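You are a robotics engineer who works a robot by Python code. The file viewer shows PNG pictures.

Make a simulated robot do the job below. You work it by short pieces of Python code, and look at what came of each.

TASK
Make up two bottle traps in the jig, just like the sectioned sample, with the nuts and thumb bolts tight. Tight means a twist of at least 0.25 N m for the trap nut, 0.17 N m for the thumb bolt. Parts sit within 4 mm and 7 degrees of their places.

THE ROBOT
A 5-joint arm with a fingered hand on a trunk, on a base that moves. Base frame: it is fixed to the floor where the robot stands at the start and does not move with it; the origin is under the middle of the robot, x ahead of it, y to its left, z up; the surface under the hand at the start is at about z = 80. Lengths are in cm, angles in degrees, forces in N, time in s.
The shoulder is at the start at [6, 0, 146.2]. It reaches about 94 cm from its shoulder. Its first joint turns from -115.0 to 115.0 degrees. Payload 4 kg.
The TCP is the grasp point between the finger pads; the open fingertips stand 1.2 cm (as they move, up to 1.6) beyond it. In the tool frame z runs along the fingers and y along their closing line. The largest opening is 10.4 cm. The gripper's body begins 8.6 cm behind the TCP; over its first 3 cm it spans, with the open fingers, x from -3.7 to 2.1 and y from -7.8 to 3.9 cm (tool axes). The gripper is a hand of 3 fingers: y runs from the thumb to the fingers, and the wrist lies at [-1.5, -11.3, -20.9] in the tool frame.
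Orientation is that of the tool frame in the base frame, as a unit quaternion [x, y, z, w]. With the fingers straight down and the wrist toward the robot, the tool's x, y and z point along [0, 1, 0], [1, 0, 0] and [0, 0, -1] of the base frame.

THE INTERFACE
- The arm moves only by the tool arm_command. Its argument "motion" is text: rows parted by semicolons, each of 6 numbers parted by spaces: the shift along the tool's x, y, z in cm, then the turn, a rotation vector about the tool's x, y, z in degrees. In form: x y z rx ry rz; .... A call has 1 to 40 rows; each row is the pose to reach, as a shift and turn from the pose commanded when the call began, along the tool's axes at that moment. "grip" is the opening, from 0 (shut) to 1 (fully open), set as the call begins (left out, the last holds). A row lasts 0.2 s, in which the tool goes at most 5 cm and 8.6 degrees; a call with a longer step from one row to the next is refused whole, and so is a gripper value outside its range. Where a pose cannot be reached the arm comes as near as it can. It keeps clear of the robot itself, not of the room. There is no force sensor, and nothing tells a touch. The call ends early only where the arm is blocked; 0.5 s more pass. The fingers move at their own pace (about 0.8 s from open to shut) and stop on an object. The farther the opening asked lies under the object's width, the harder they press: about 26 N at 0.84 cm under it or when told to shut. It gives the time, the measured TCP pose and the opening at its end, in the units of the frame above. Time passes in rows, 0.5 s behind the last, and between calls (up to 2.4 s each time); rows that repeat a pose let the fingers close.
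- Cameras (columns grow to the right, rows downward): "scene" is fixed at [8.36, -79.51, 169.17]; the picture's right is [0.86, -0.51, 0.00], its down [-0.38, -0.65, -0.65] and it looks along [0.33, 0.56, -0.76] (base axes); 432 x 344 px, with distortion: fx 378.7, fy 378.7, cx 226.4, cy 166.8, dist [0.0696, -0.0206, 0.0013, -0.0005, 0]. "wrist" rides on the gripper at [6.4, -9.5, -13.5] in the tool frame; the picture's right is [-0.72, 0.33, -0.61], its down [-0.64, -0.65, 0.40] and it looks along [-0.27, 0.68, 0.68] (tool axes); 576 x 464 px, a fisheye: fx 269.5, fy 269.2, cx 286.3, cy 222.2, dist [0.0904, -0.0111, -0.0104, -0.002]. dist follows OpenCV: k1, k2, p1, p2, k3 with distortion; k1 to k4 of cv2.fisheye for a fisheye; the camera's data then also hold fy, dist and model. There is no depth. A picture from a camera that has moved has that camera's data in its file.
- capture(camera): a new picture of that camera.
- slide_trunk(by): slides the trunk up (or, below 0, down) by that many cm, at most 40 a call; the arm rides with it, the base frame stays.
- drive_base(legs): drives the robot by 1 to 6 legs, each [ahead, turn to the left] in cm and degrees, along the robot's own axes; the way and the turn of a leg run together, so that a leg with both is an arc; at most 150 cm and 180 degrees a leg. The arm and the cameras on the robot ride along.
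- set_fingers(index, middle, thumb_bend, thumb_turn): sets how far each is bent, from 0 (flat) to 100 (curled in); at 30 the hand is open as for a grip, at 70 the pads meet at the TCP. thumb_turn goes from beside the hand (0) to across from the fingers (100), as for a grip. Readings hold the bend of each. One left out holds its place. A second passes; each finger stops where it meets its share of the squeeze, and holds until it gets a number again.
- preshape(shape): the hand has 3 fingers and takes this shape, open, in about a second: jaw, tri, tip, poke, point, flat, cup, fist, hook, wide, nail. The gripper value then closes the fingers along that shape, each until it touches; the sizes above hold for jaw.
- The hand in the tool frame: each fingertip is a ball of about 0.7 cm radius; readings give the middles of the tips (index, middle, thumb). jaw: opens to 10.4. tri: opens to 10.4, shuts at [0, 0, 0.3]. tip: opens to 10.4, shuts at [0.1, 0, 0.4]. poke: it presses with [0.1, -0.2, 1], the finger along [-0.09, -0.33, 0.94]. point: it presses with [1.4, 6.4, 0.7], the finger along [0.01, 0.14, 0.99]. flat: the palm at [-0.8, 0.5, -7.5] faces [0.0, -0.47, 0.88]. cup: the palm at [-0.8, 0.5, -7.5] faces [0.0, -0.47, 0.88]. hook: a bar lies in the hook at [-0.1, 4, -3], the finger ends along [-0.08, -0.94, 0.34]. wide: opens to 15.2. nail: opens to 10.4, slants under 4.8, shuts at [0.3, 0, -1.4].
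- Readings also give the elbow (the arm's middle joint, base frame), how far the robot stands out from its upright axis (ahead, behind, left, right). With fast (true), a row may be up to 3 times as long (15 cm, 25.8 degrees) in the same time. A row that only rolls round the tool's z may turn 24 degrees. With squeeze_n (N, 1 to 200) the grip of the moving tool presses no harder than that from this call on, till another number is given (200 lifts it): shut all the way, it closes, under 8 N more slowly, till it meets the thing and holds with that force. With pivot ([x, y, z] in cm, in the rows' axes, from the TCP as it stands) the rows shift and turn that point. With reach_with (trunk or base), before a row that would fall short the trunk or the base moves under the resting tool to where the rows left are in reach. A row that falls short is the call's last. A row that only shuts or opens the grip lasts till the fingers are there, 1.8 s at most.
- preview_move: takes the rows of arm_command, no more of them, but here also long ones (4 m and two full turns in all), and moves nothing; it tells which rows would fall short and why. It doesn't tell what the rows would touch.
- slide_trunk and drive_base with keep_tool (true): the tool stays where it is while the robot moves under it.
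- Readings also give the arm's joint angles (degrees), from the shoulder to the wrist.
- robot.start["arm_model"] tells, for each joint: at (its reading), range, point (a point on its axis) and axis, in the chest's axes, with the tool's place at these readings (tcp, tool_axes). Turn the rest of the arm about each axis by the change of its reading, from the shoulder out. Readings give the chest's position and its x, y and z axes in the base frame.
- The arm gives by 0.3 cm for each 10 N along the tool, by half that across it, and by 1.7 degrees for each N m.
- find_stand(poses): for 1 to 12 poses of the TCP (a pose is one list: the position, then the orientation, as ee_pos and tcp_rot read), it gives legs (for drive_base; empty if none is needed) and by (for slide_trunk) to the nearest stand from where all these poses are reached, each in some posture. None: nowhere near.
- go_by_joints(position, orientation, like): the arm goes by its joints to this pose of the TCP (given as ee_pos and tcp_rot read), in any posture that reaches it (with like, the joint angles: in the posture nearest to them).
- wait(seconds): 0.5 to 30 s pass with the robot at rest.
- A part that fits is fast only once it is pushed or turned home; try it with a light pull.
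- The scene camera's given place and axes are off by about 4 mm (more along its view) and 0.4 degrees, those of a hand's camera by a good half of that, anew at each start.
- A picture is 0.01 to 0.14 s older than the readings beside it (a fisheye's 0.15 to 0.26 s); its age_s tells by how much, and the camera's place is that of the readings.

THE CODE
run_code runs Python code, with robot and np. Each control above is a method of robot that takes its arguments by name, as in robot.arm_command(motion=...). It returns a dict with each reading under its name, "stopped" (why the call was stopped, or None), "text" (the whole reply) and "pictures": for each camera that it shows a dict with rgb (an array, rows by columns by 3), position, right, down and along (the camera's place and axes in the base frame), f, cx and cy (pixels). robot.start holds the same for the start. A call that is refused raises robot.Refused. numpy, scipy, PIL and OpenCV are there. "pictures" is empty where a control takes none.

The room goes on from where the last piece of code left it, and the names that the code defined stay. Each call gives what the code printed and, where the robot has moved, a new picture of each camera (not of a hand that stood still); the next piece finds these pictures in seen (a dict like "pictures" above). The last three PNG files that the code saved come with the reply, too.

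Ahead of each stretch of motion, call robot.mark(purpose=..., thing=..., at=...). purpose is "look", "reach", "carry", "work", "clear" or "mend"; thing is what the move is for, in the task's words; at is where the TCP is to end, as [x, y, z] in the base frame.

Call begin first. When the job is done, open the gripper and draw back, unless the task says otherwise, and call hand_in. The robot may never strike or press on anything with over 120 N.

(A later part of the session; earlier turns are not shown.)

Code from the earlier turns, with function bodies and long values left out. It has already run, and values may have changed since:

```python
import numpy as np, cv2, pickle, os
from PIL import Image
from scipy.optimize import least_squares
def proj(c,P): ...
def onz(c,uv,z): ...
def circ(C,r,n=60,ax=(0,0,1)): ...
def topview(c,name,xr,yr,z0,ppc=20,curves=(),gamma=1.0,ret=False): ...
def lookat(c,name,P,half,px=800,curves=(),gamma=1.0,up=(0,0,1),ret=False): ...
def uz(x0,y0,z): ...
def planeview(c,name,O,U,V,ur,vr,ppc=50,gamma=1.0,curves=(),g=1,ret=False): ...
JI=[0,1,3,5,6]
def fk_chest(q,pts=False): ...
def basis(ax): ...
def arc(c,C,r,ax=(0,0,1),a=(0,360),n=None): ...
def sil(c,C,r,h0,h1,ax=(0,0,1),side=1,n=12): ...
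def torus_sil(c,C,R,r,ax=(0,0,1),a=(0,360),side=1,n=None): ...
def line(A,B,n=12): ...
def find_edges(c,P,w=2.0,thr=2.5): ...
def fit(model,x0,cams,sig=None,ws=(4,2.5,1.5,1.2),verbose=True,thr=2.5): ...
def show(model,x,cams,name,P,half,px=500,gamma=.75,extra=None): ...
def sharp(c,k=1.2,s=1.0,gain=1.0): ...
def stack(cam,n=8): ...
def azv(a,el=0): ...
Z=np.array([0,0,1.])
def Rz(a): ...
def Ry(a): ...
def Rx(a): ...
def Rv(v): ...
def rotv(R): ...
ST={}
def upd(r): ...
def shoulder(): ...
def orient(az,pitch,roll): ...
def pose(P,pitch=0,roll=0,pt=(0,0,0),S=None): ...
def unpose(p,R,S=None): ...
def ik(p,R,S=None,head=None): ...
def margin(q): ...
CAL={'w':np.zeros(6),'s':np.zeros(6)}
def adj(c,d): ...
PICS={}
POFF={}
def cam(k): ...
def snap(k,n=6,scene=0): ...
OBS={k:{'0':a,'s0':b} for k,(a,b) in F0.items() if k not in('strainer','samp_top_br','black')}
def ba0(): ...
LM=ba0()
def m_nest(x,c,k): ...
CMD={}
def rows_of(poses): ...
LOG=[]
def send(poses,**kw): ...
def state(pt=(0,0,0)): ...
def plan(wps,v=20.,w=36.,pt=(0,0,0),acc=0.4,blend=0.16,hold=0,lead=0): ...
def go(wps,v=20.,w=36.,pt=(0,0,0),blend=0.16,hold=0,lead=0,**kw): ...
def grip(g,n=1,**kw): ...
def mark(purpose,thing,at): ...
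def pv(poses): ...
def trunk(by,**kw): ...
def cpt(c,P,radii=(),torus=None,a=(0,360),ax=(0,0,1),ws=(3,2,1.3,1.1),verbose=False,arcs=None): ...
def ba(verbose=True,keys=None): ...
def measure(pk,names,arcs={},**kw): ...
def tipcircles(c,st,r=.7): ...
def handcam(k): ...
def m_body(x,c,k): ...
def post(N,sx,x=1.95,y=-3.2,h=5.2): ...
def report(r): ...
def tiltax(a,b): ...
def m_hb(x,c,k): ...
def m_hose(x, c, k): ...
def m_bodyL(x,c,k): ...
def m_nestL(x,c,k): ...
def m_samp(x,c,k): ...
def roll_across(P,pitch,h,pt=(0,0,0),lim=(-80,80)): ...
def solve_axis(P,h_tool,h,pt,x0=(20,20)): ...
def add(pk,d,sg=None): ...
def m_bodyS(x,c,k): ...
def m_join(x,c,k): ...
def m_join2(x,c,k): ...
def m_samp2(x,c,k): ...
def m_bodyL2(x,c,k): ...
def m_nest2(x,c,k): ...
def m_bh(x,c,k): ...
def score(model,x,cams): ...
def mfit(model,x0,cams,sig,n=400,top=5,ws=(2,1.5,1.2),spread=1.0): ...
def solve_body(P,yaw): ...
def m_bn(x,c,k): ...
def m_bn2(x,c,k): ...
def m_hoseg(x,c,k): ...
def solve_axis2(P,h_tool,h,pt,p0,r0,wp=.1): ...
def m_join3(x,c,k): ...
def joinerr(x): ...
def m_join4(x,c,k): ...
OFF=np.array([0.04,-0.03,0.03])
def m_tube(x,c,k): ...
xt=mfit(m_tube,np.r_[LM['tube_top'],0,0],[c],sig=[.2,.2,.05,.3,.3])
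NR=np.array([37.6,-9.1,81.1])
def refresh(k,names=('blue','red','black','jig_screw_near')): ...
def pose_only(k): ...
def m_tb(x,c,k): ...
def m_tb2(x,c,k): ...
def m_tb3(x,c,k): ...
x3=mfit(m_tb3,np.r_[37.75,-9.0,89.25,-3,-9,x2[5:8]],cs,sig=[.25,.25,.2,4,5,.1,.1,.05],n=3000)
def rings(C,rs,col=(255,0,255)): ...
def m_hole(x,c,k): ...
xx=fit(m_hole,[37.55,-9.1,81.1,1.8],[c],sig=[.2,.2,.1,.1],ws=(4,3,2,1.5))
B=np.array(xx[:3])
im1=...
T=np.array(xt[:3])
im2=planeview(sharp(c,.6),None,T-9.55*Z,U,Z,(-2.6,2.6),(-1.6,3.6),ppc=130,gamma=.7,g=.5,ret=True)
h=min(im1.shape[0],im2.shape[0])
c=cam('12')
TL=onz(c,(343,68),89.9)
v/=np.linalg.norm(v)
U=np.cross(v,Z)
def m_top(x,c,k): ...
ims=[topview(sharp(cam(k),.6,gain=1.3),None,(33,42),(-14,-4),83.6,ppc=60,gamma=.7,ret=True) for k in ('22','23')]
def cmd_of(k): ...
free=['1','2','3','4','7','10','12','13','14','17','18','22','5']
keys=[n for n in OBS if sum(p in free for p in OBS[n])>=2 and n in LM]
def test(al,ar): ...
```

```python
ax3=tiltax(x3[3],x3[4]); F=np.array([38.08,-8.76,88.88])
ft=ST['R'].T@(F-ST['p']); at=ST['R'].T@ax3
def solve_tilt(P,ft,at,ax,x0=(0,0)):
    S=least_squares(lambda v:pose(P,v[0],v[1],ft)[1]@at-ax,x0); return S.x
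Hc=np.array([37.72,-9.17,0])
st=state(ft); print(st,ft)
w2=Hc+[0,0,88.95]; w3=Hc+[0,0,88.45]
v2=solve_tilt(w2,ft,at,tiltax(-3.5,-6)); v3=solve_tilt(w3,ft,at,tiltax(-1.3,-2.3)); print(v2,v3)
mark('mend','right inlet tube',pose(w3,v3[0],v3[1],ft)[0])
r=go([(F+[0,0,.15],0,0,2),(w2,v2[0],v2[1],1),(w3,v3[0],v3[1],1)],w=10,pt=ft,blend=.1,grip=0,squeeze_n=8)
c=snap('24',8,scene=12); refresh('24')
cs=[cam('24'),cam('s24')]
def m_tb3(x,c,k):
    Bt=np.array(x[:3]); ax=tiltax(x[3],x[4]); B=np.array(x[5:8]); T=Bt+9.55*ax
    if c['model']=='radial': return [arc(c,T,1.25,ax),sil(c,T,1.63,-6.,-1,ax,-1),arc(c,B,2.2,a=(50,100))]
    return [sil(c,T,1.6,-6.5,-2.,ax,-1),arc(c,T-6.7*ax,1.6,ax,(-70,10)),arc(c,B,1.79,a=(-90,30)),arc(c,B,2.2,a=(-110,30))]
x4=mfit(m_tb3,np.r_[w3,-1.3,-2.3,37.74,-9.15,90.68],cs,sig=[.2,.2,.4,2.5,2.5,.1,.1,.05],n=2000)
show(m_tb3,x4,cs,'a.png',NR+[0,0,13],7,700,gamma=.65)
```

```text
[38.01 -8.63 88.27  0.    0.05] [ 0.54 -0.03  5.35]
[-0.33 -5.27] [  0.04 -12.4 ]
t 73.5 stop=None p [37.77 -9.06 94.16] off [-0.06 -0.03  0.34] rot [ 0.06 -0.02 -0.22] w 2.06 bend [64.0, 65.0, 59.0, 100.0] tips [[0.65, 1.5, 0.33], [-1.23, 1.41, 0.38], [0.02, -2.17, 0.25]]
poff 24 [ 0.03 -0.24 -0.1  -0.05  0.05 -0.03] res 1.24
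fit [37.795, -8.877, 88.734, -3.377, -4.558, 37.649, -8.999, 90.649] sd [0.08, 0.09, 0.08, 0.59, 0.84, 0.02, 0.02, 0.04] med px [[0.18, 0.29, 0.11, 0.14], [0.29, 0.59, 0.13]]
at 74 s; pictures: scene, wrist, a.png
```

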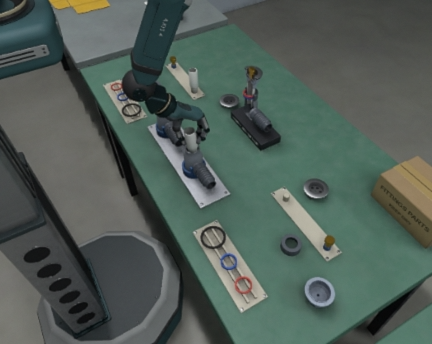

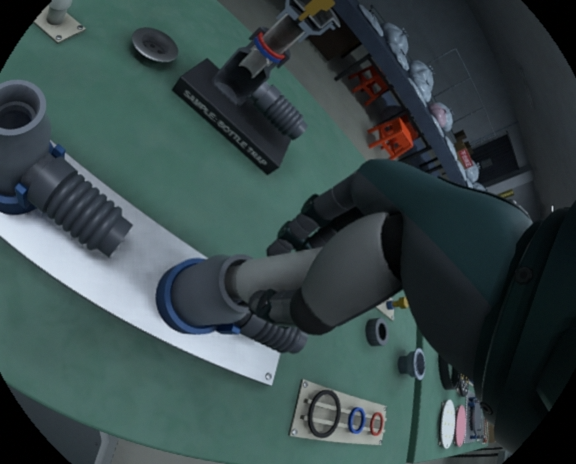

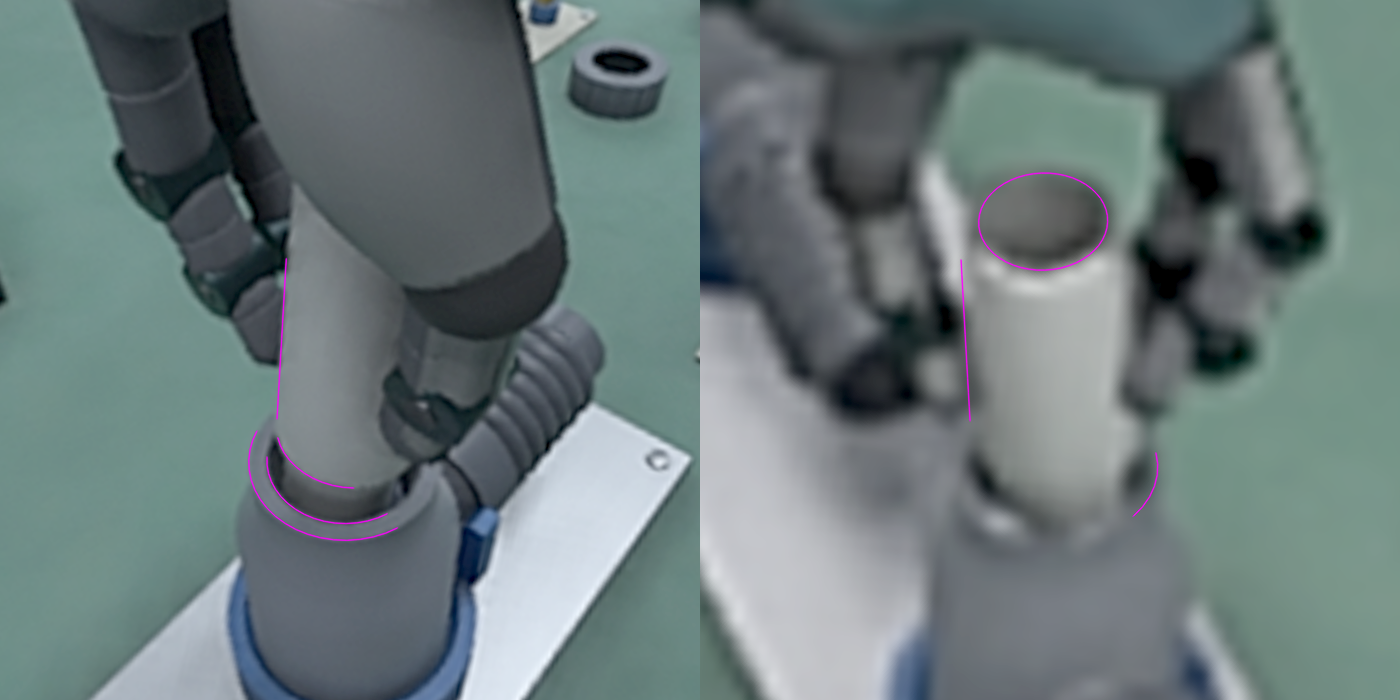

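```python
ax4=tiltax(x4[3],x4[4]); F=np.array(x4[:3])
ft=ST['R'].T@(F-ST['p']); at=ST['R'].T@ax4
st=state(ft); print(st,ft)
Hc=np.array([37.72,-9.1,0])
w2=Hc+[0,0,88.8]; w3=Hc+[0,0,88.2]
v2=solve_tilt(w2,ft,at,Z,(0,-15)); print(v2)
r=go([(F+[0,0,.05],st[3],st[4],1.5),(w2,v2[0],v2[1],1),(w3,v2[0],v2[1],1)],w=9,pt=ft,blend=.1)
c=snap('25',8,scene=12); refresh('25')
cs=[cam('25'),cam('s25')]
x5=mfit(m_tb3,np.r_[w3+[0,0,.2],0,0,37.7,-9.1,90.66],cs,sig=[.2,.2,.4,2.5,2.5,.1,.1,.05],n=2000)
show(m_tb3,x5,cs,'a.png',NR+[0,0,13],7,700,gamma=.65)
```

```text
[ 37.85  -8.85  88.4    0.04 -12.49] [0.88 0.06 5.36]
[  1.56 -21.54]
t 76.2 stop=None p [37.92 -8.85 94.04] off [-0.05 -0.04  0.42] rot [ 0.08  0.07 -0.09] w 2.24 bend [65.0, 65.0, 58.0, 100.0] tips [[0.57, 1.5, 0.32], [-1.08, 1.41, 0.36], [-0.07, -2.3, 0.37]]
poff 25 [-0.05  0.01  0.03 -0.02 -0.02 -0.02] res 0.15
fit [37.865, -9.074, 88.517, -2.496, -1.227, 37.745, -9.141, 90.674] sd [0.07, 0.08, 0.06, 0.55, 0.71, 0.03, 0.02, 0.05] med px [[0.23, 0.24, 0.14, 0.06], [0.09, 0.54, 0.79]]
at 76 s; pictures: scene, wrist, a.png
```

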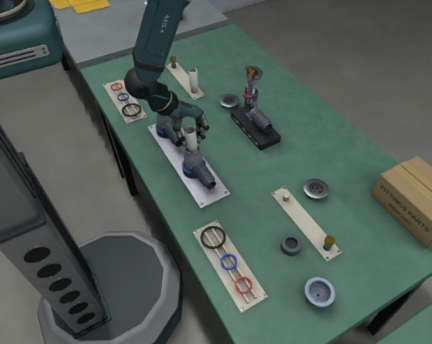

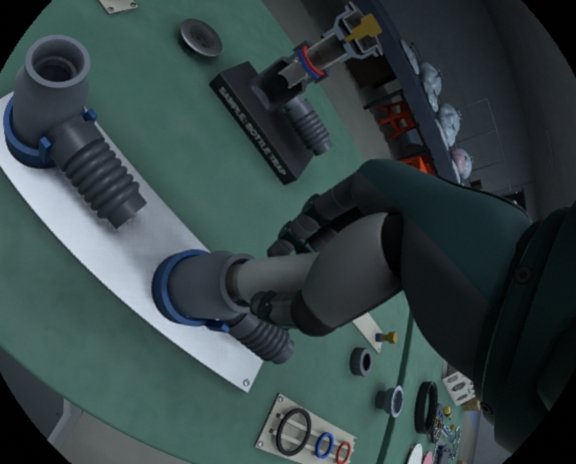

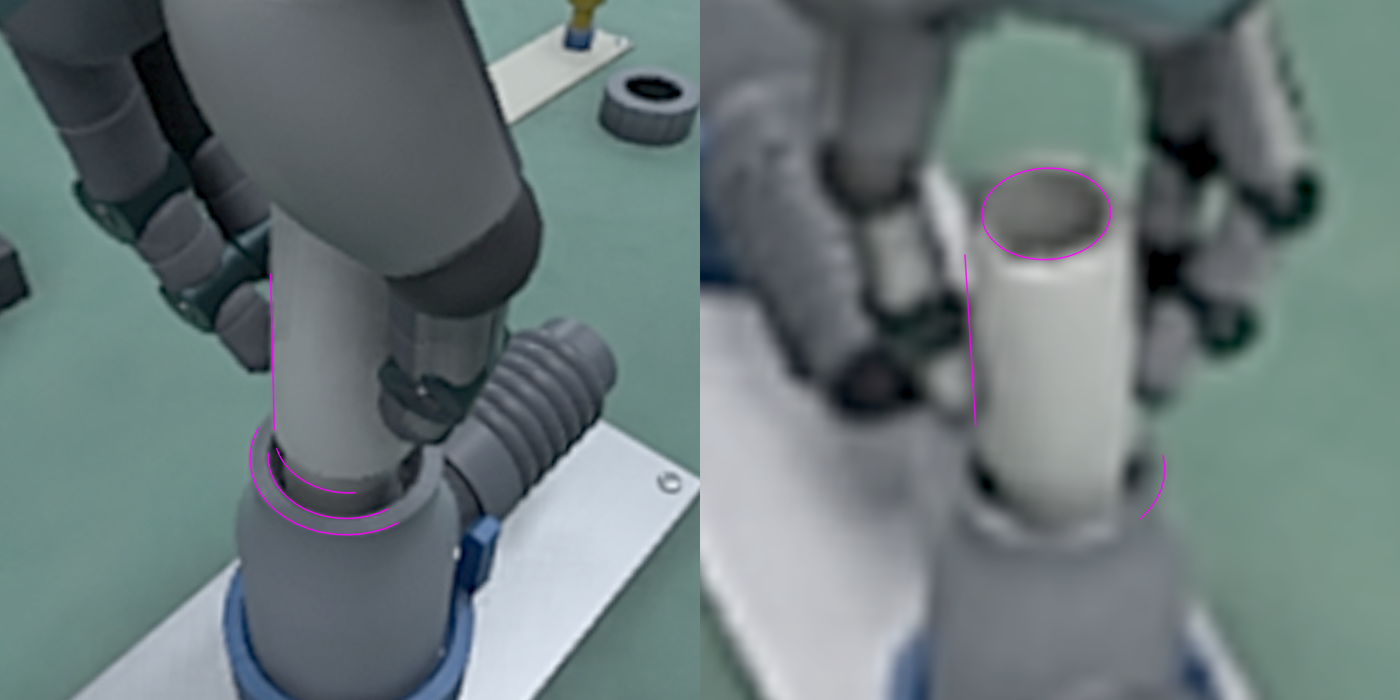

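```python
def enh(c,P,half,px=700,curves=(),lo=2,hi=98):
    d=dict(c); f=c['f32']; f=f+.8*(f-cv2.GaussianBlur(f,(0,0),1.0))
    uv=proj(c,P)[0]; rr=int(half/np.linalg.norm(np.array(P)-c['position'])*c['f']*.8)
    sub=f[max(int(uv[1])-rr,0):int(uv[1])+rr,max(int(uv[0])-rr,0):int(uv[0])+rr]; a,b=np.percentile(sub,[lo,hi])
    d['rgb']=np.clip((f-a)/(b-a)*235+10,0,255).astype(np.uint8)
    return lookat(d,None,P,half,px,curves=curves,ret=True)
B=np.array(x5[5:8])
ims=[]
for k in ('25','s25'):
    c=cam(k); ims.append(enh(c,B+[0,0,1],3.2,650,curves=[(circ(B+h*Z,1.6)[::1],(255,0,255)) for h in ()]+[(B+h*Z,(255,255,0)) for h in (0,1,2)])[1])
Image.fromarray(np.hstack(ims)).save('a.png')
ims=[]
for k in ('22','s22'):
    c=cam(k); ims.append(enh(c,B+[0,0,2],3.2,650,curves=[(B+h*Z,(255,255,0)) for h in (0,1,2)])[1])
Image.fromarray(np.hstack(ims)).save('b.png')
```

```text
at 76 s; pictures: a.png, b.png
```

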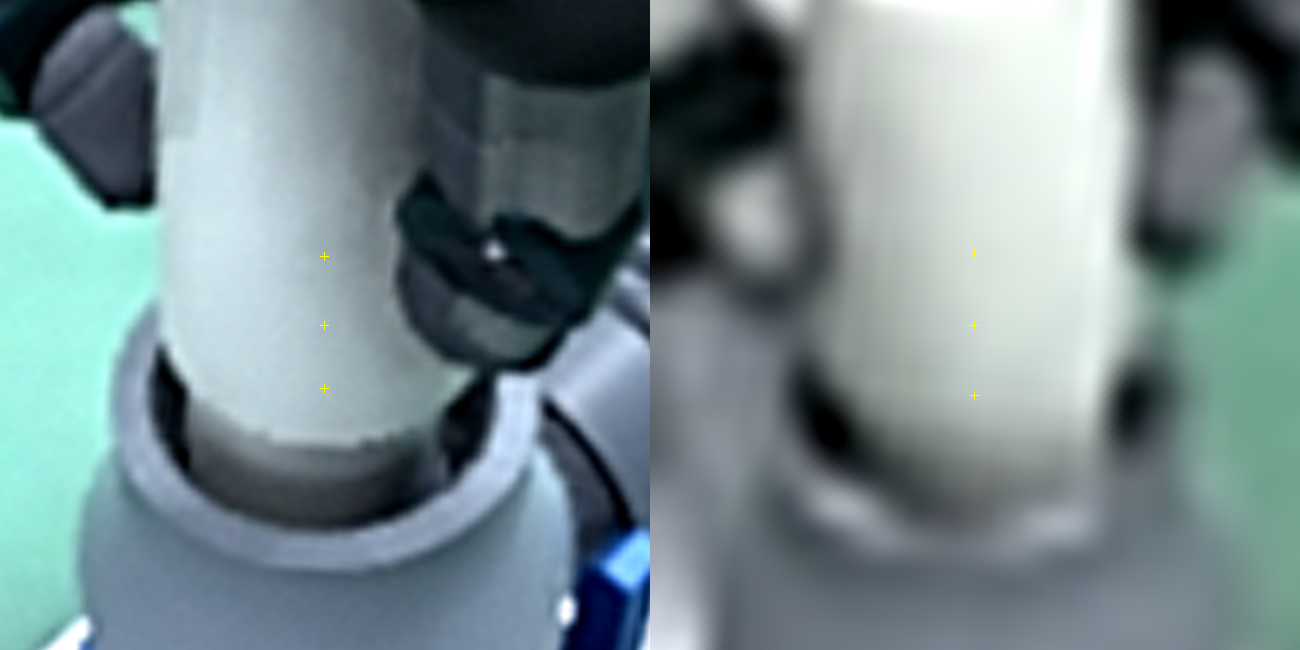

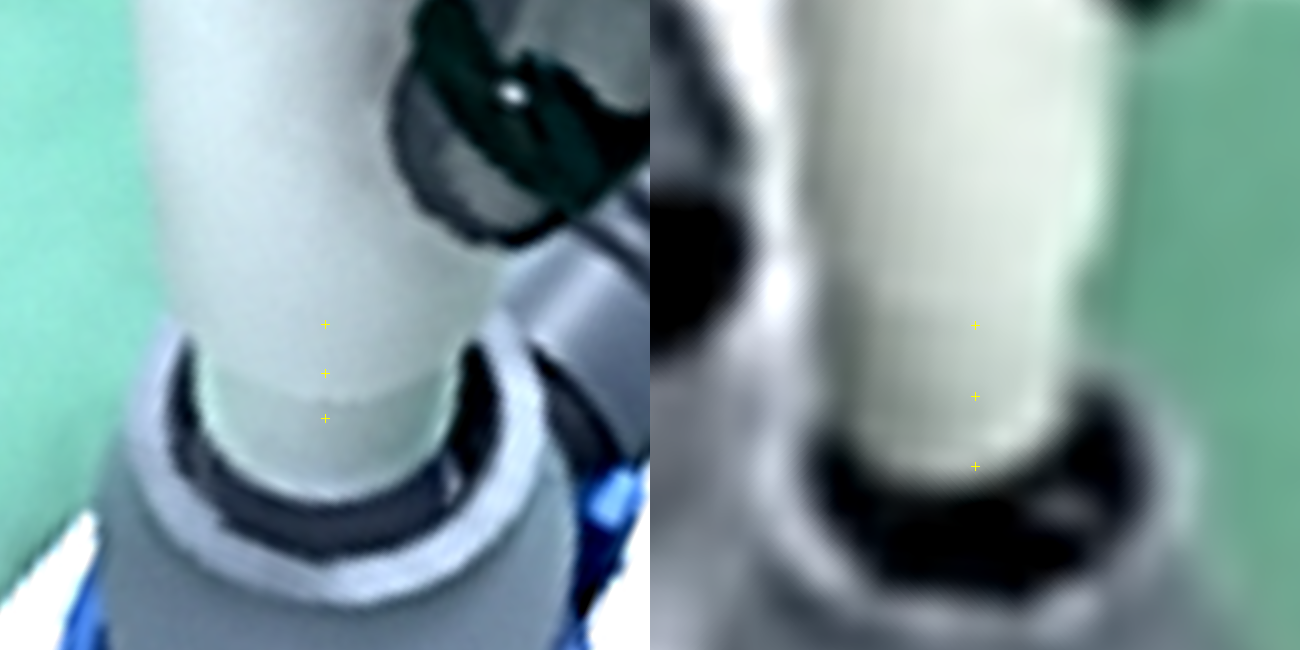

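```python
def m_ledge(x,c,k):
    B=np.array(x[3+3*k:6+3*k]); zl,rh,rs=x[:3]
    a=(110,250) if k<2 else (140,220)
    return [arc(c,B,1.795),arc(c,B,2.2,a=(100,260)),arc(c,B-zl*Z,rh,a=a),arc(c,B-zl*Z,rs,a=a)]
cs=[cam('7'),cam('10'),cam('17'),cam('1')]
B0=[37.667,-9.061,90.6, 41.83,25.49,89.75, 37.6,10.89,90.6, *LM['body_top']]
xq=mfit(m_ledge,np.r_[1.4,1.32,1.62,B0],cs,sig=[.3,.06,.06]+[.05,.05,.05]*4,n=600)
ims=[enh(c,xq[3+3*k:6+3*k],2.6,350,curves=m_ledge(xq,c,k)[2:])[1] for k,c in enumerate(cs)]
Image.fromarray(np.hstack(ims)).save('a.png')
def m_tl(x,c,k):
    T=np.array(x[:3]); L,Ls,Rf=x[3:6]
    o=[arc(c,T-Ls*Z,1.6,a=(-70,70)),arc(c,T-(L-.08)*Z,Rf-.04,a=(-70,70)),sil(c,T,Rf,-L+.2,-Ls-1.3,side=1,n=5),sil(c,T,Rf,-L+.2,-Ls-1.3,side=-1,n=5)]
    if k<2: o+=[arc(c,T,1.32),sil(c,T,1.6,-6,-.5,side=1),sil(c,T,1.6,-6,-.5,side=-1)]
    return o
cs=[cam('12'),cam('14'),cam('16'),cam('19')]
xw=mfit(m_tl,[55.55,25.8,89.88,9.5,6.7,1.28],cs,sig=[.2,.2,.1,.15,.15,.03],n=600)
ims=[enh(c,xw[:3]-5*Z,6,350,curves=m_tl(xw,c,k))[1] for k,c in enumerate(cs)]
Image.fromarray(np.hstack(ims)).save('b.png')
```

```text
fit [1.597, 1.351, 1.662, 37.669, -9.06, 90.603, 41.864, 25.456, 89.734, 37.627, 10.887, 90.534, 45.716, -31.375, 89.631] sd [0.02, 0.01, 0.01, 0.01, 0.01, 0.02, 0.02, 0.01, 0.04, 0.02, 0.01, 0.02, 0.01, 0.03, 0.04] med px [[0.06, 0.1, 0.12, 0.09], [0.3, 0.06, 0.23, 0.18], [0.18, 0.07, 0.12, 0.03], [0.36, 0.08, 0.21, 0.19]]
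fit [55.416, 25.748, 89.902, 9.302, 6.472, 1.243] sd [0.04, 0.02, 0.02, 0.02, 0.02, 0.01] med px [[0.28, 0.19, 0.7, 0.05, 0.43, 0.06, 0.1], [0.17, 0.16, 0.32, 0.1, 0.43, 0.06, 0.07], [0.5, 0.36, 0.71, 0.22], [0.13, 0.05, 0.39, 0.08]]
at 76 s; pictures: a.png, b.png
```

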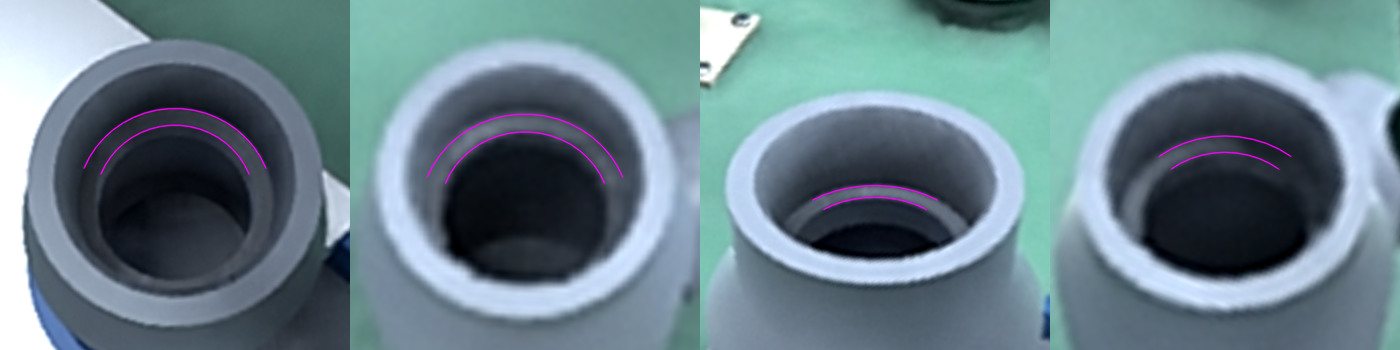

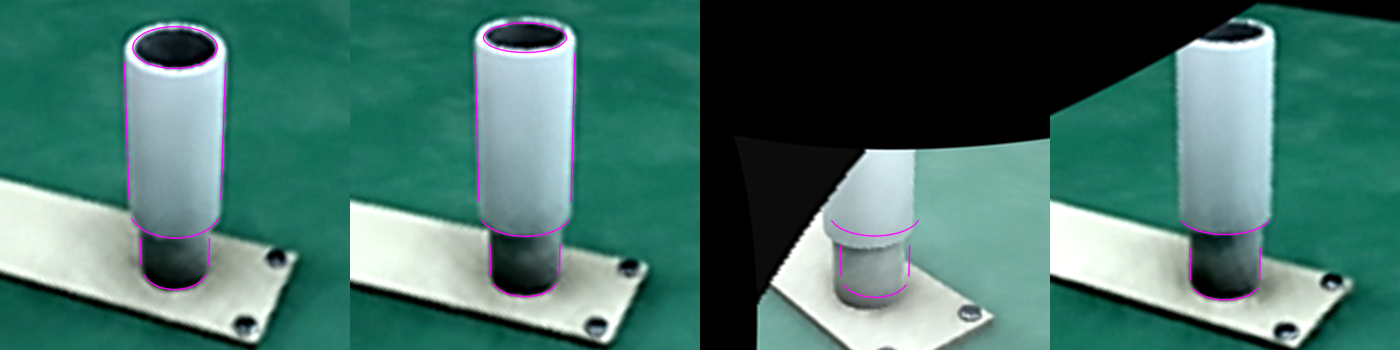

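```python
TL_,TS_,TF_=9.4,6.52,1.26
def m_tb4(x,c,k):
    Bt=np.array(x[:3]); ax=tiltax(x[3],x[4]); B=np.array(x[5:8]); T=Bt+TL_*ax; h=B[2]-Bt[2]
    if c['model']=='radial':
        o=np.array([x[8],x[9],0])
        return [arc(c,T+o,1.25,ax),sil(c,T+o,1.62,-2.3,-.5,ax,-1,6),arc(c,B+o,1.72,a=(-95,-50),n=6),arc(c,B+o,1.72,a=(60,100),n=6),sil(c,Bt+o,1.24,h-.3,h+.5,ax,-1,5),sil(c,Bt+o,1.24,h-.3,h+.5,ax,1,5)]
    return [sil(c,T,1.6,-6.3,-2.5,ax,-1,16),arc(c,T-TS_*ax,1.6,ax,(-75,45)),arc(c,B,1.79,a=(-100,80)),arc(c,B,2.2,a=(-110,80)),sil(c,Bt,TF_,h-1.0,h-.2,ax,-1,6),sil(c,Bt,TF_,h-.9,h-.3,ax,1,6)]
x5=mfit(m_tb4,np.r_[37.83,-9.08,88.85,-1.5,-1,37.745,-9.14,90.67,0,0],cs[:0]+[cam('25'),cam('s25')],sig=[.12,.12,.15,1.5,1.5,.06,.06,.05,.05,.05],n=2000)
ft=ST['R'].T@(x5[:3]-ST['p']); at=ST['R'].T@tiltax(x5[3],x5[4])
st=state(ft); w2=np.array([37.70,-9.15,89.5]); v2=solve_tilt(w2,ft,at,Z,(2,-22)); print(st,v2)
r=go([(st[:3]+[0,0,.85],st[3],st[4],2),(w2,v2[0],v2[1],1.5)],w=9,pt=ft,blend=.1)
c=snap('26',10,scene=16); refresh('26')
cs=[cam('26'),cam('s26')]
x6=mfit(m_tb4,np.r_[w2,0,0,37.73,-9.17,90.67,0,0],cs,sig=[.15,.15,.15,1.5,1.5,.08,.08,.05,.05,.05],n=2000)
def showe(model,x,cs,name,P,half,px=650):
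    Image.fromarray(np.hstack([enh(c,P,half,px,curves=model(x,c,k) if model else ())[1] for k,c in enumerate(cs)])).save(name)
showe(m_tb4,x6,cs,'a.png',NR+[0,0,13.5],6.5,700); showe(None,x6,cs,'b.png',x6[5:8]+[0,0,1],3.2)
```

```text
fit [38.003, -9.047, 88.856, -3.301, -2.296, 37.754, -9.139, 90.675, -0.061, -0.007] sd [0.04, 0.05, 0.05, 0.4, 0.48, 0.02, 0.02, 0.04, 0.03, 0.05] med px [[0.21, 0.21, 0.16, 0.08, 0.26, 1.12], [0.15, 0.3, 0.11, 1.24, 0.42, 0.08]]
[ 38.06  -9.01  88.43   1.56 -21.52] [  4.08 -27.14]
t 78.0 stop=None p [37.9  -8.63 94.65] off [ 0.02  0.1  -0.02] rot [ 0.09 -0.02 -0.05] w 2.05 bend [63.0, 64.0, 60.0, 100.0] tips [[0.58, 1.58, 0.47], [-1.11, 1.45, 0.5], [0.01, -2.21, 0.31]]
poff 26 [-0.13  0.02  0.35  0.02  0.02  0.  ] res 0.19
fit [37.637, -9.349, 89.556, 1.338, 2.286, 37.785, -9.161, 90.681, 0.009, -0.012] sd [0.04, 0.04, 0.05, 0.42, 0.39, 0.02, 0.02, 0.04, 0.03, 0.05] med px [[0.1, 0.18, 0.08, 0.21, 0.2, 0.79], [0.25, 0.48, 0.46, 0.17, 0.04, 0.14]]
at 78 s; pictures: scene, wrist, a.png, b.png
```

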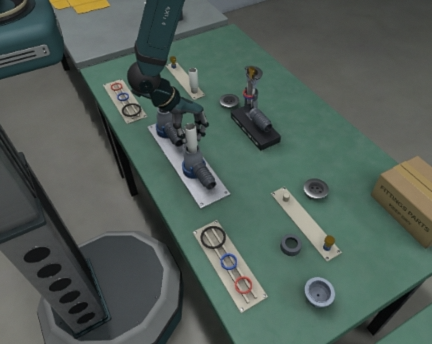

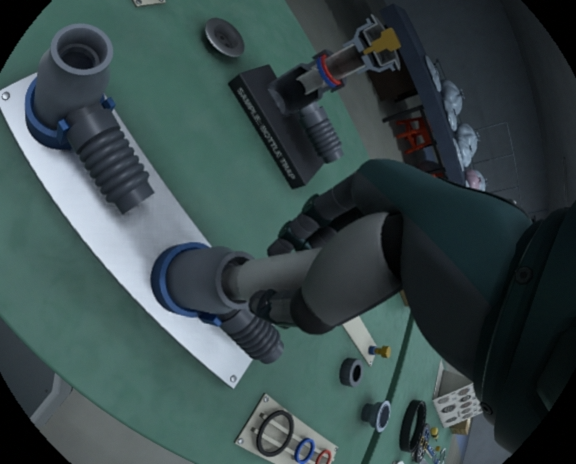

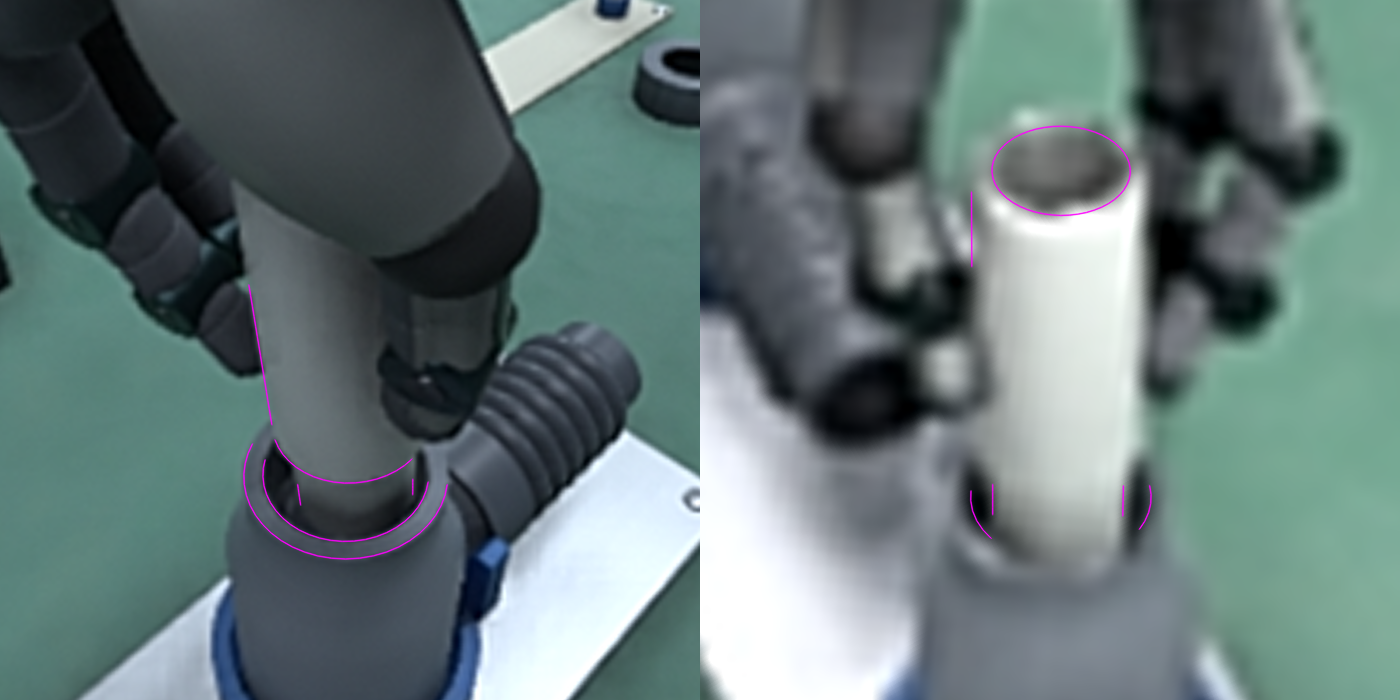

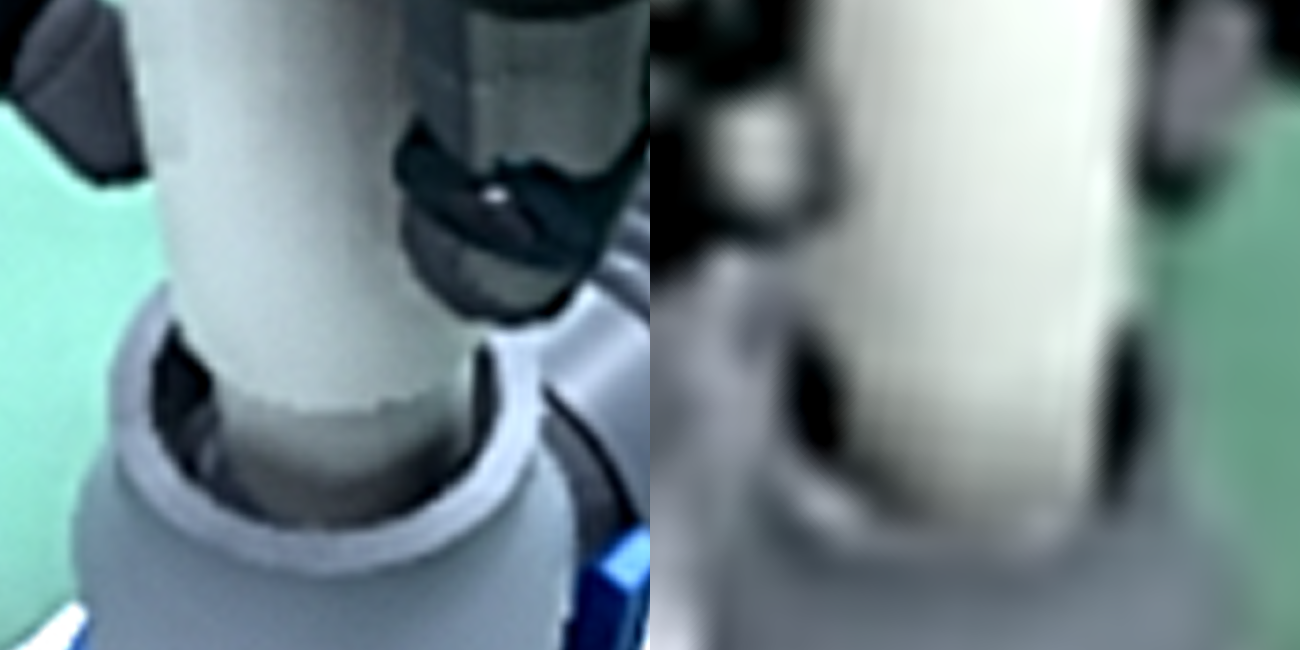

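```python
def inhand(F,ax):
    return CMD['R'].T@(np.array(F)-CMD['p']),CMD['R'].T@ax
ft,at=inhand(x6[:3],tiltax(x6[3],x6[4])); st=state(ft)
w2=np.r_[x6[5:7],89.3]; v2=solve_tilt(w2,ft,at,Z,st[3:]); print(st,v2)
r=go([(w2,v2[0],v2[1],1.5)],w=9,pt=ft,blend=.1)
c=snap('27',10,scene=16); refresh('27')
cs=[cam('27'),cam('s27')]
x7=mfit(m_tb4,np.r_[w2,0,0,x6[5:8],0,0],cs,sig=[.12,.12,.12,1,1,.08,.08,.05,.05,.05],n=1500)
showe(None,x7,cs,'b.png',x7[5:8]+[0,0,1],3.2); print('err',x7[:2]-x7[5:7])
```

```text
[ 37.64  -9.35  89.56   4.08 -27.16] [  3.29 -22.54]
t 79.1 stop=None p [37.92 -8.71 94.38] off [-0.02  0.04 -0.06] rot [0.09 0.27 0.22] w 2.05 bend [63.0, 64.0, 60.0, 100.0] tips [[0.58, 1.58, 0.47], [-1.11, 1.45, 0.5], [0.01, -2.21, 0.31]]
poff 27 [ 0.04 -0.08 -0.79 -0.2   0.02 -0.03] res 1.22
fit [37.685, -9.007, 89.051, 0.347, 0.623, 37.783, -9.23, 90.69, 0.039, -0.017] sd [0.04, 0.04, 0.05, 0.41, 0.42, 0.03, 0.03, 0.04, 0.03, 0.05] med px [[0.13, 0.18, 0.56, 0.73, 0.25, 1.02], [0.15, 0.26, 0.48, 0.05, 0.22, 0.51]]
err [-0.1   0.22]
at 79 s; pictures: scene, wrist, b.png
```

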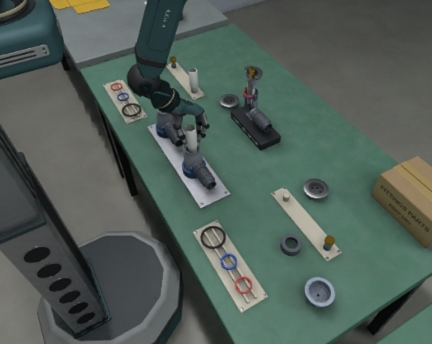

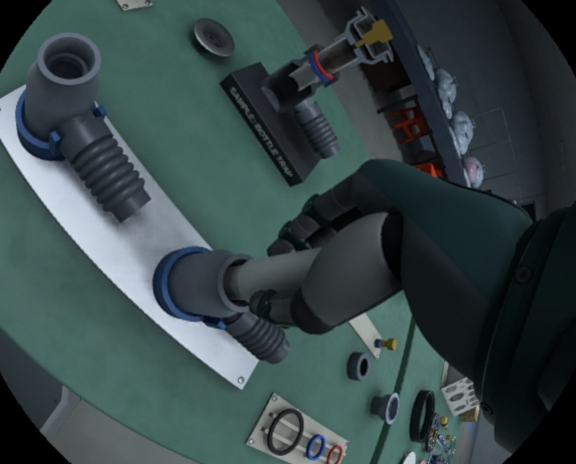

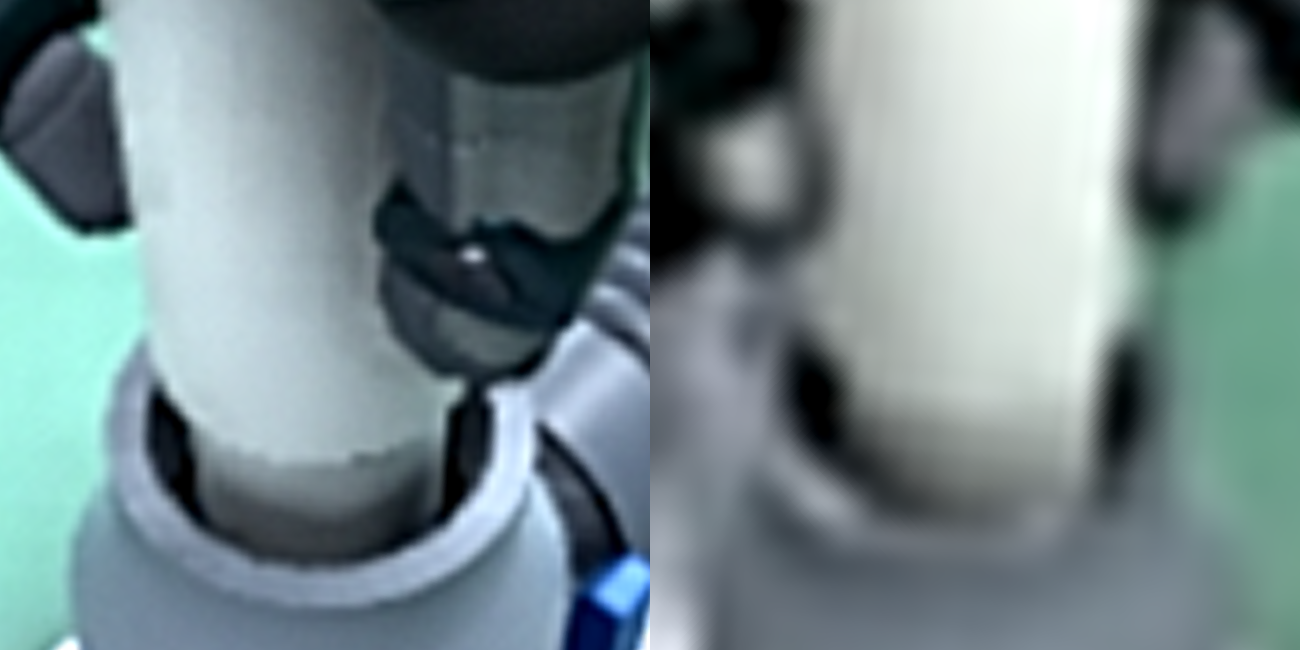

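```python
for k in ('22','23','24','25','26','27'):
    POFF.pop(k,None)
    for n in OBS: OBS[n].pop(k,None)
out={}
for k,z in (('26',89.55),('27',89.27)):
    cs=[cam(k),cam('s'+k)]
    x7=mfit(m_tb4,np.r_[37.72,-9.25,z,.5,1,37.78,-9.16,90.67,0,0],cs,sig=[.15,.15,.07,1.2,1.2,.12,.12,.04,.12,.12],n=2000)
    st=PICS[k]['st']; print('err',x7[:2]-x7[5:7],'in hand',st['R'].T@(x7[:3]-st['p']),st['R'].T@tiltax(x7[3],x7[4])*57.3)
showe(m_tb4,x7,cs,'b.png',x7[5:8]+[0,0,2],4.5)
```

```text
fit [37.667, -9.324, 89.552, 1.376, 2.468, 37.817, -9.129, 90.673, -0.014, -0.063] sd [0.04, 0.04, 0.05, 0.41, 0.37, 0.02, 0.02, 0.04, 0.04, 0.07] med px [[0.08, 0.16, 0.07, 0.22, 0.18, 0.81], [0.24, 0.48, 0.49, 0.11, 0.03, 0.08]]
err [-0.15 -0.2 ] in hand [0.62 0.3  5.1 ] [-11.93  -5.15 -55.81]
fit [37.749, -9.084, 89.224, 0.259, 0.862, 37.737, -9.045, 90.655, -0.012, -0.134] sd [0.04, 0.05, 0.05, 0.38, 0.44, 0.02, 0.02, 0.04, 0.04, 0.08] med px [[0.13, 0.18, 0.15, 0.19, 1.0, 0.18], [0.19, 0.32, 0.12, 0.41, 0.06, 0.17]]
err [ 0.01 -0.04] in hand [0.73 0.31 5.11] [-11.26  -5.2  -55.94]
at 79 s; pictures: b.png
```

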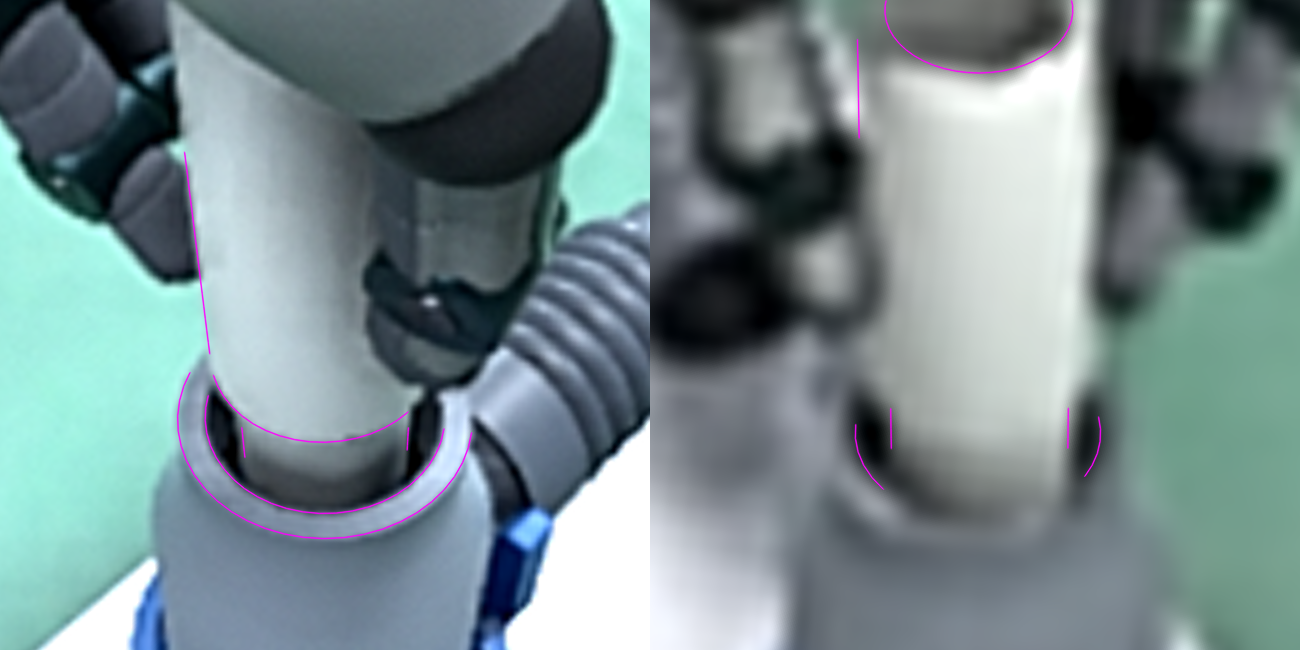

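```python
st=state()
r=go([(st[:3]-1.0*Z,st[3],st[4],1.5)],blend=.1)
if ST['p'][2]-CMD['p'][2]<0.15:
    r=go([(st[:3]-2.25*Z,st[3],st[4],2)],blend=.1)
c=snap('28',8,scene=12)
cs=[cam('28'),cam('s28')]
showe(None,None,cs,'a.png',np.r_[x7[5:7],92.5],5)
```

```text
t 80.6 stop=None p [38.08 -8.83 93.5 ] off [ 0.14 -0.08  0.06] rot [0.08 0.1  0.08] w 2.10 bend [63.0, 63.0, 59.0, 100.0] tips [[0.58, 1.58, 0.47], [-1.11, 1.45, 0.5], [-0.07, -2.14, 0.3]]
t 82.0 stop=None p [37.89 -8.69 92.31] off [-0.05  0.06  0.12] rot [0.08 0.1  0.07] w 2.10 bend [63.0, 63.0, 59.0, 100.0] tips [[0.58, 1.58, 0.47], [-1.11, 1.45, 0.5], [-0.07, -2.14, 0.3]]
at 82 s; pictures: scene, wrist, a.png
```

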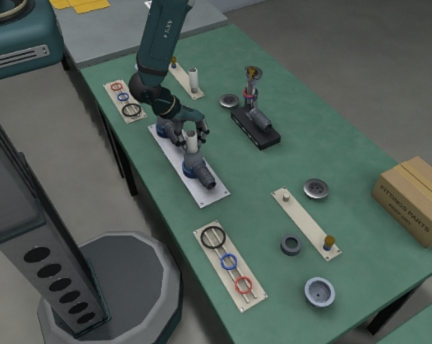

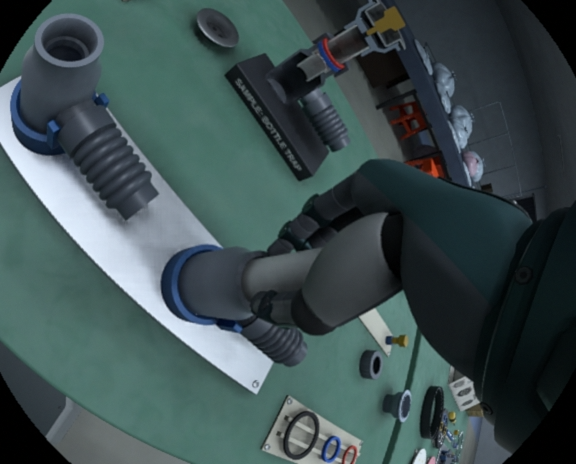

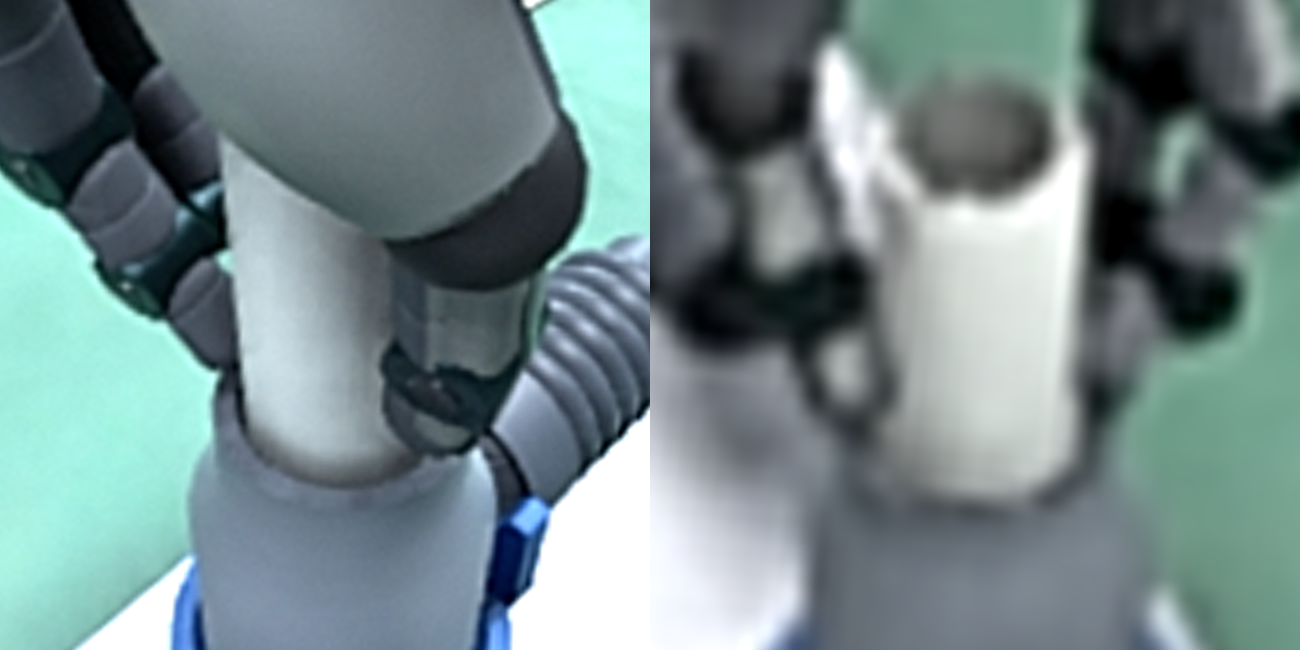

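```python
PTT=(-0.2,-0.25,0)
TR=np.array([37.75,-9.12,94.3])
mark('work','right inlet tube',TR-1.2*Z)
r=go([(TR-OFF,0,0)],v=6,w=24,pt=PTT,lead=2,grip=.45)
c=snap('29',8,scene=12)
cs=[cam('29'),cam('s29')]
def m_tb2(x,c,k):
    T=np.array(x[:3]); ax=tiltax(x[3],x[4]); B=np.array(x[5:8])
    if c['model']=='radial': o=np.array([x[8],x[9],0]); return [arc(c,T+o,1.25,ax),arc(c,B+o,2.2,a=(-100,-30)),arc(c,B+o,2.2,a=(50,100))]
    return [arc(c,T,1.32,ax,(-130,0)),sil(c,T,1.6,-4.3,-.5,ax,-1),arc(c,B,1.79,a=(-90,10)),arc(c,B,2.2,a=(-110,10))]
x2=mfit(m_tb2,np.r_[37.75,-9.12,96.0,0,0,37.75,-9.12,90.66,0,0],cs,sig=[.1,.1,.5,.7,.7,.1,.1,.05,.1,.1],n=1500)
showe(m_tb2,x2,cs,'a.png',NR+[0,0,12],5.5,600); print('tube top over body top',x2[2]-x2[7], ST['R'].T@(x2[:3]-ST['p']))
```

```text
t 85.4 stop=None p [37.98 -8.95 94.3 ] off [-0.03  0.03  0.03] rot [0.09 0.07 0.25] w 4.74 bend [52.0, 52.0, 51.0, 100.0] tips [[0.65, 3.04, 0.43], [-1.07, 3.01, 0.4], [-0.07, -3.28, 0.33]]
fit [37.773, -9.065, 95.655, 0.129, 0.266, 37.754, -9.096, 90.664, -0.12, 0.013] sd [0.04, 0.04, 0.06, 0.52, 0.5, 0.03, 0.02, 0.05, 0.04, 0.08] med px [[0.08, 0.12, 0.29, 0.15], [0.07, 0.49, 0.37]]
tube top over body top 4.991014745943346 [-0.17 -0.16 -1.36]
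at 85 s; pictures: scene, wrist, a.png
```

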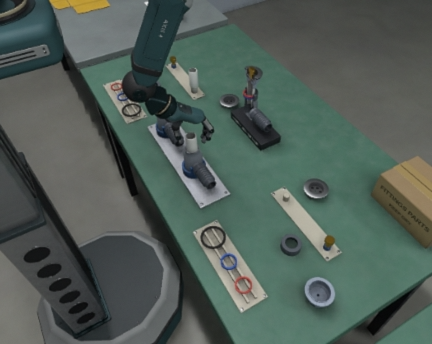

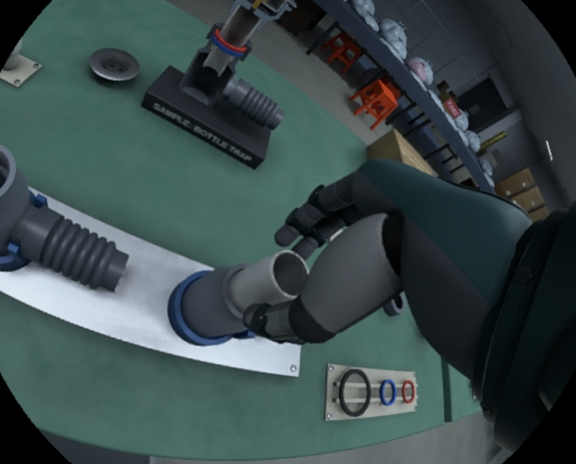

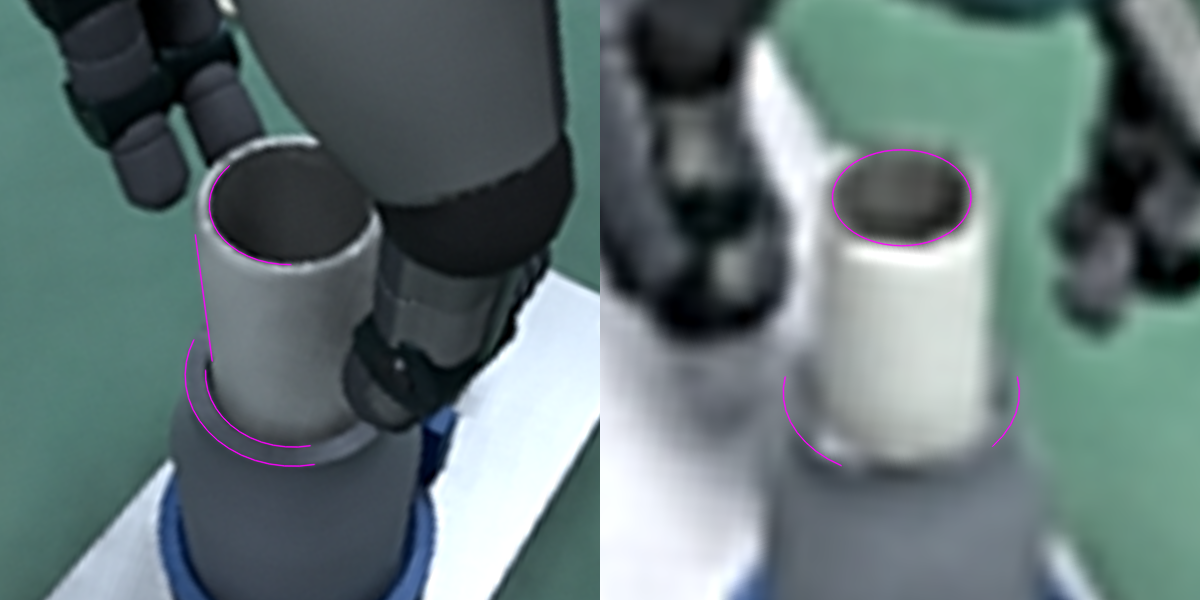

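```python
r=grip(0,squeeze_n=16)
st=state()
r=go([(st[:3]-.7*Z,0,0,2)],blend=.1)
c=snap('30',8,scene=12)
cs=[cam('30'),cam('s30')]
def m_tb2(x,c,k):
    T=np.array(x[:3]); ax=tiltax(x[3],x[4]); B=np.array(x[5:8])
    if c['model']=='radial': o=np.array([x[8],x[9],0]); return [arc(c,T+o,1.25,ax),arc(c,B+o,2.2,a=(-100,-30)),arc(c,B+o,2.2,a=(50,100))]
    return [arc(c,T,1.32,ax,(-130,0)),sil(c,T,1.6,-4.3,-2.5,ax,-1),arc(c,B,1.79,a=(-90,10)),arc(c,B,2.2,a=(-110,10))]
x2=mfit(m_tb2,x2,cs,sig=[.15,.15,.2,.7,.7,.1,.1,.05,.05,.05],n=1000)
showe(m_tb2,x2,cs,'a.png',NR+[0,0,12],5.5,600); print('tube top over body top',x2[2]-x2[7], ST['R'].T@(x2[:3]-ST['p']))
```

```text
t 87.1 stop=None p [37.98 -8.96 94.29] off [-0.03  0.02  0.02] rot [-0.13  0.19  0.34] w 2.35 bend [62.0, 62.0, 59.0, 100.0] tips [[0.57, 1.67, 0.36], [-1.15, 1.76, 0.38], [0.07, -2.11, 0.31]]
t 88.1 stop=None p [37.96 -8.97 94.09] off [-0.05  0.01  0.52] rot [-0.12 -0.23  0.5 ] w 2.32 bend [63.0, 63.0, 59.0, 100.0] tips [[0.61, 1.61, 0.38], [-1.07, 1.74, 0.32], [0.01, -2.19, 0.4]]
fit [37.856, -9.186, 95.664, 0.391, 0.638, 37.726, -9.127, 90.655, -0.081, 0.003] sd [0.03, 0.03, 0.04, 0.51, 0.46, 0.03, 0.02, 0.05, 0.03, 0.05] med px [[0.06, 0.12, 0.09, 0.13], [0.1, 0.68, 0.37]]
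tube top over body top 5.008455182788964 [-0.24 -0.03 -1.57]
at 88 s; pictures: scene, wrist, a.png
```

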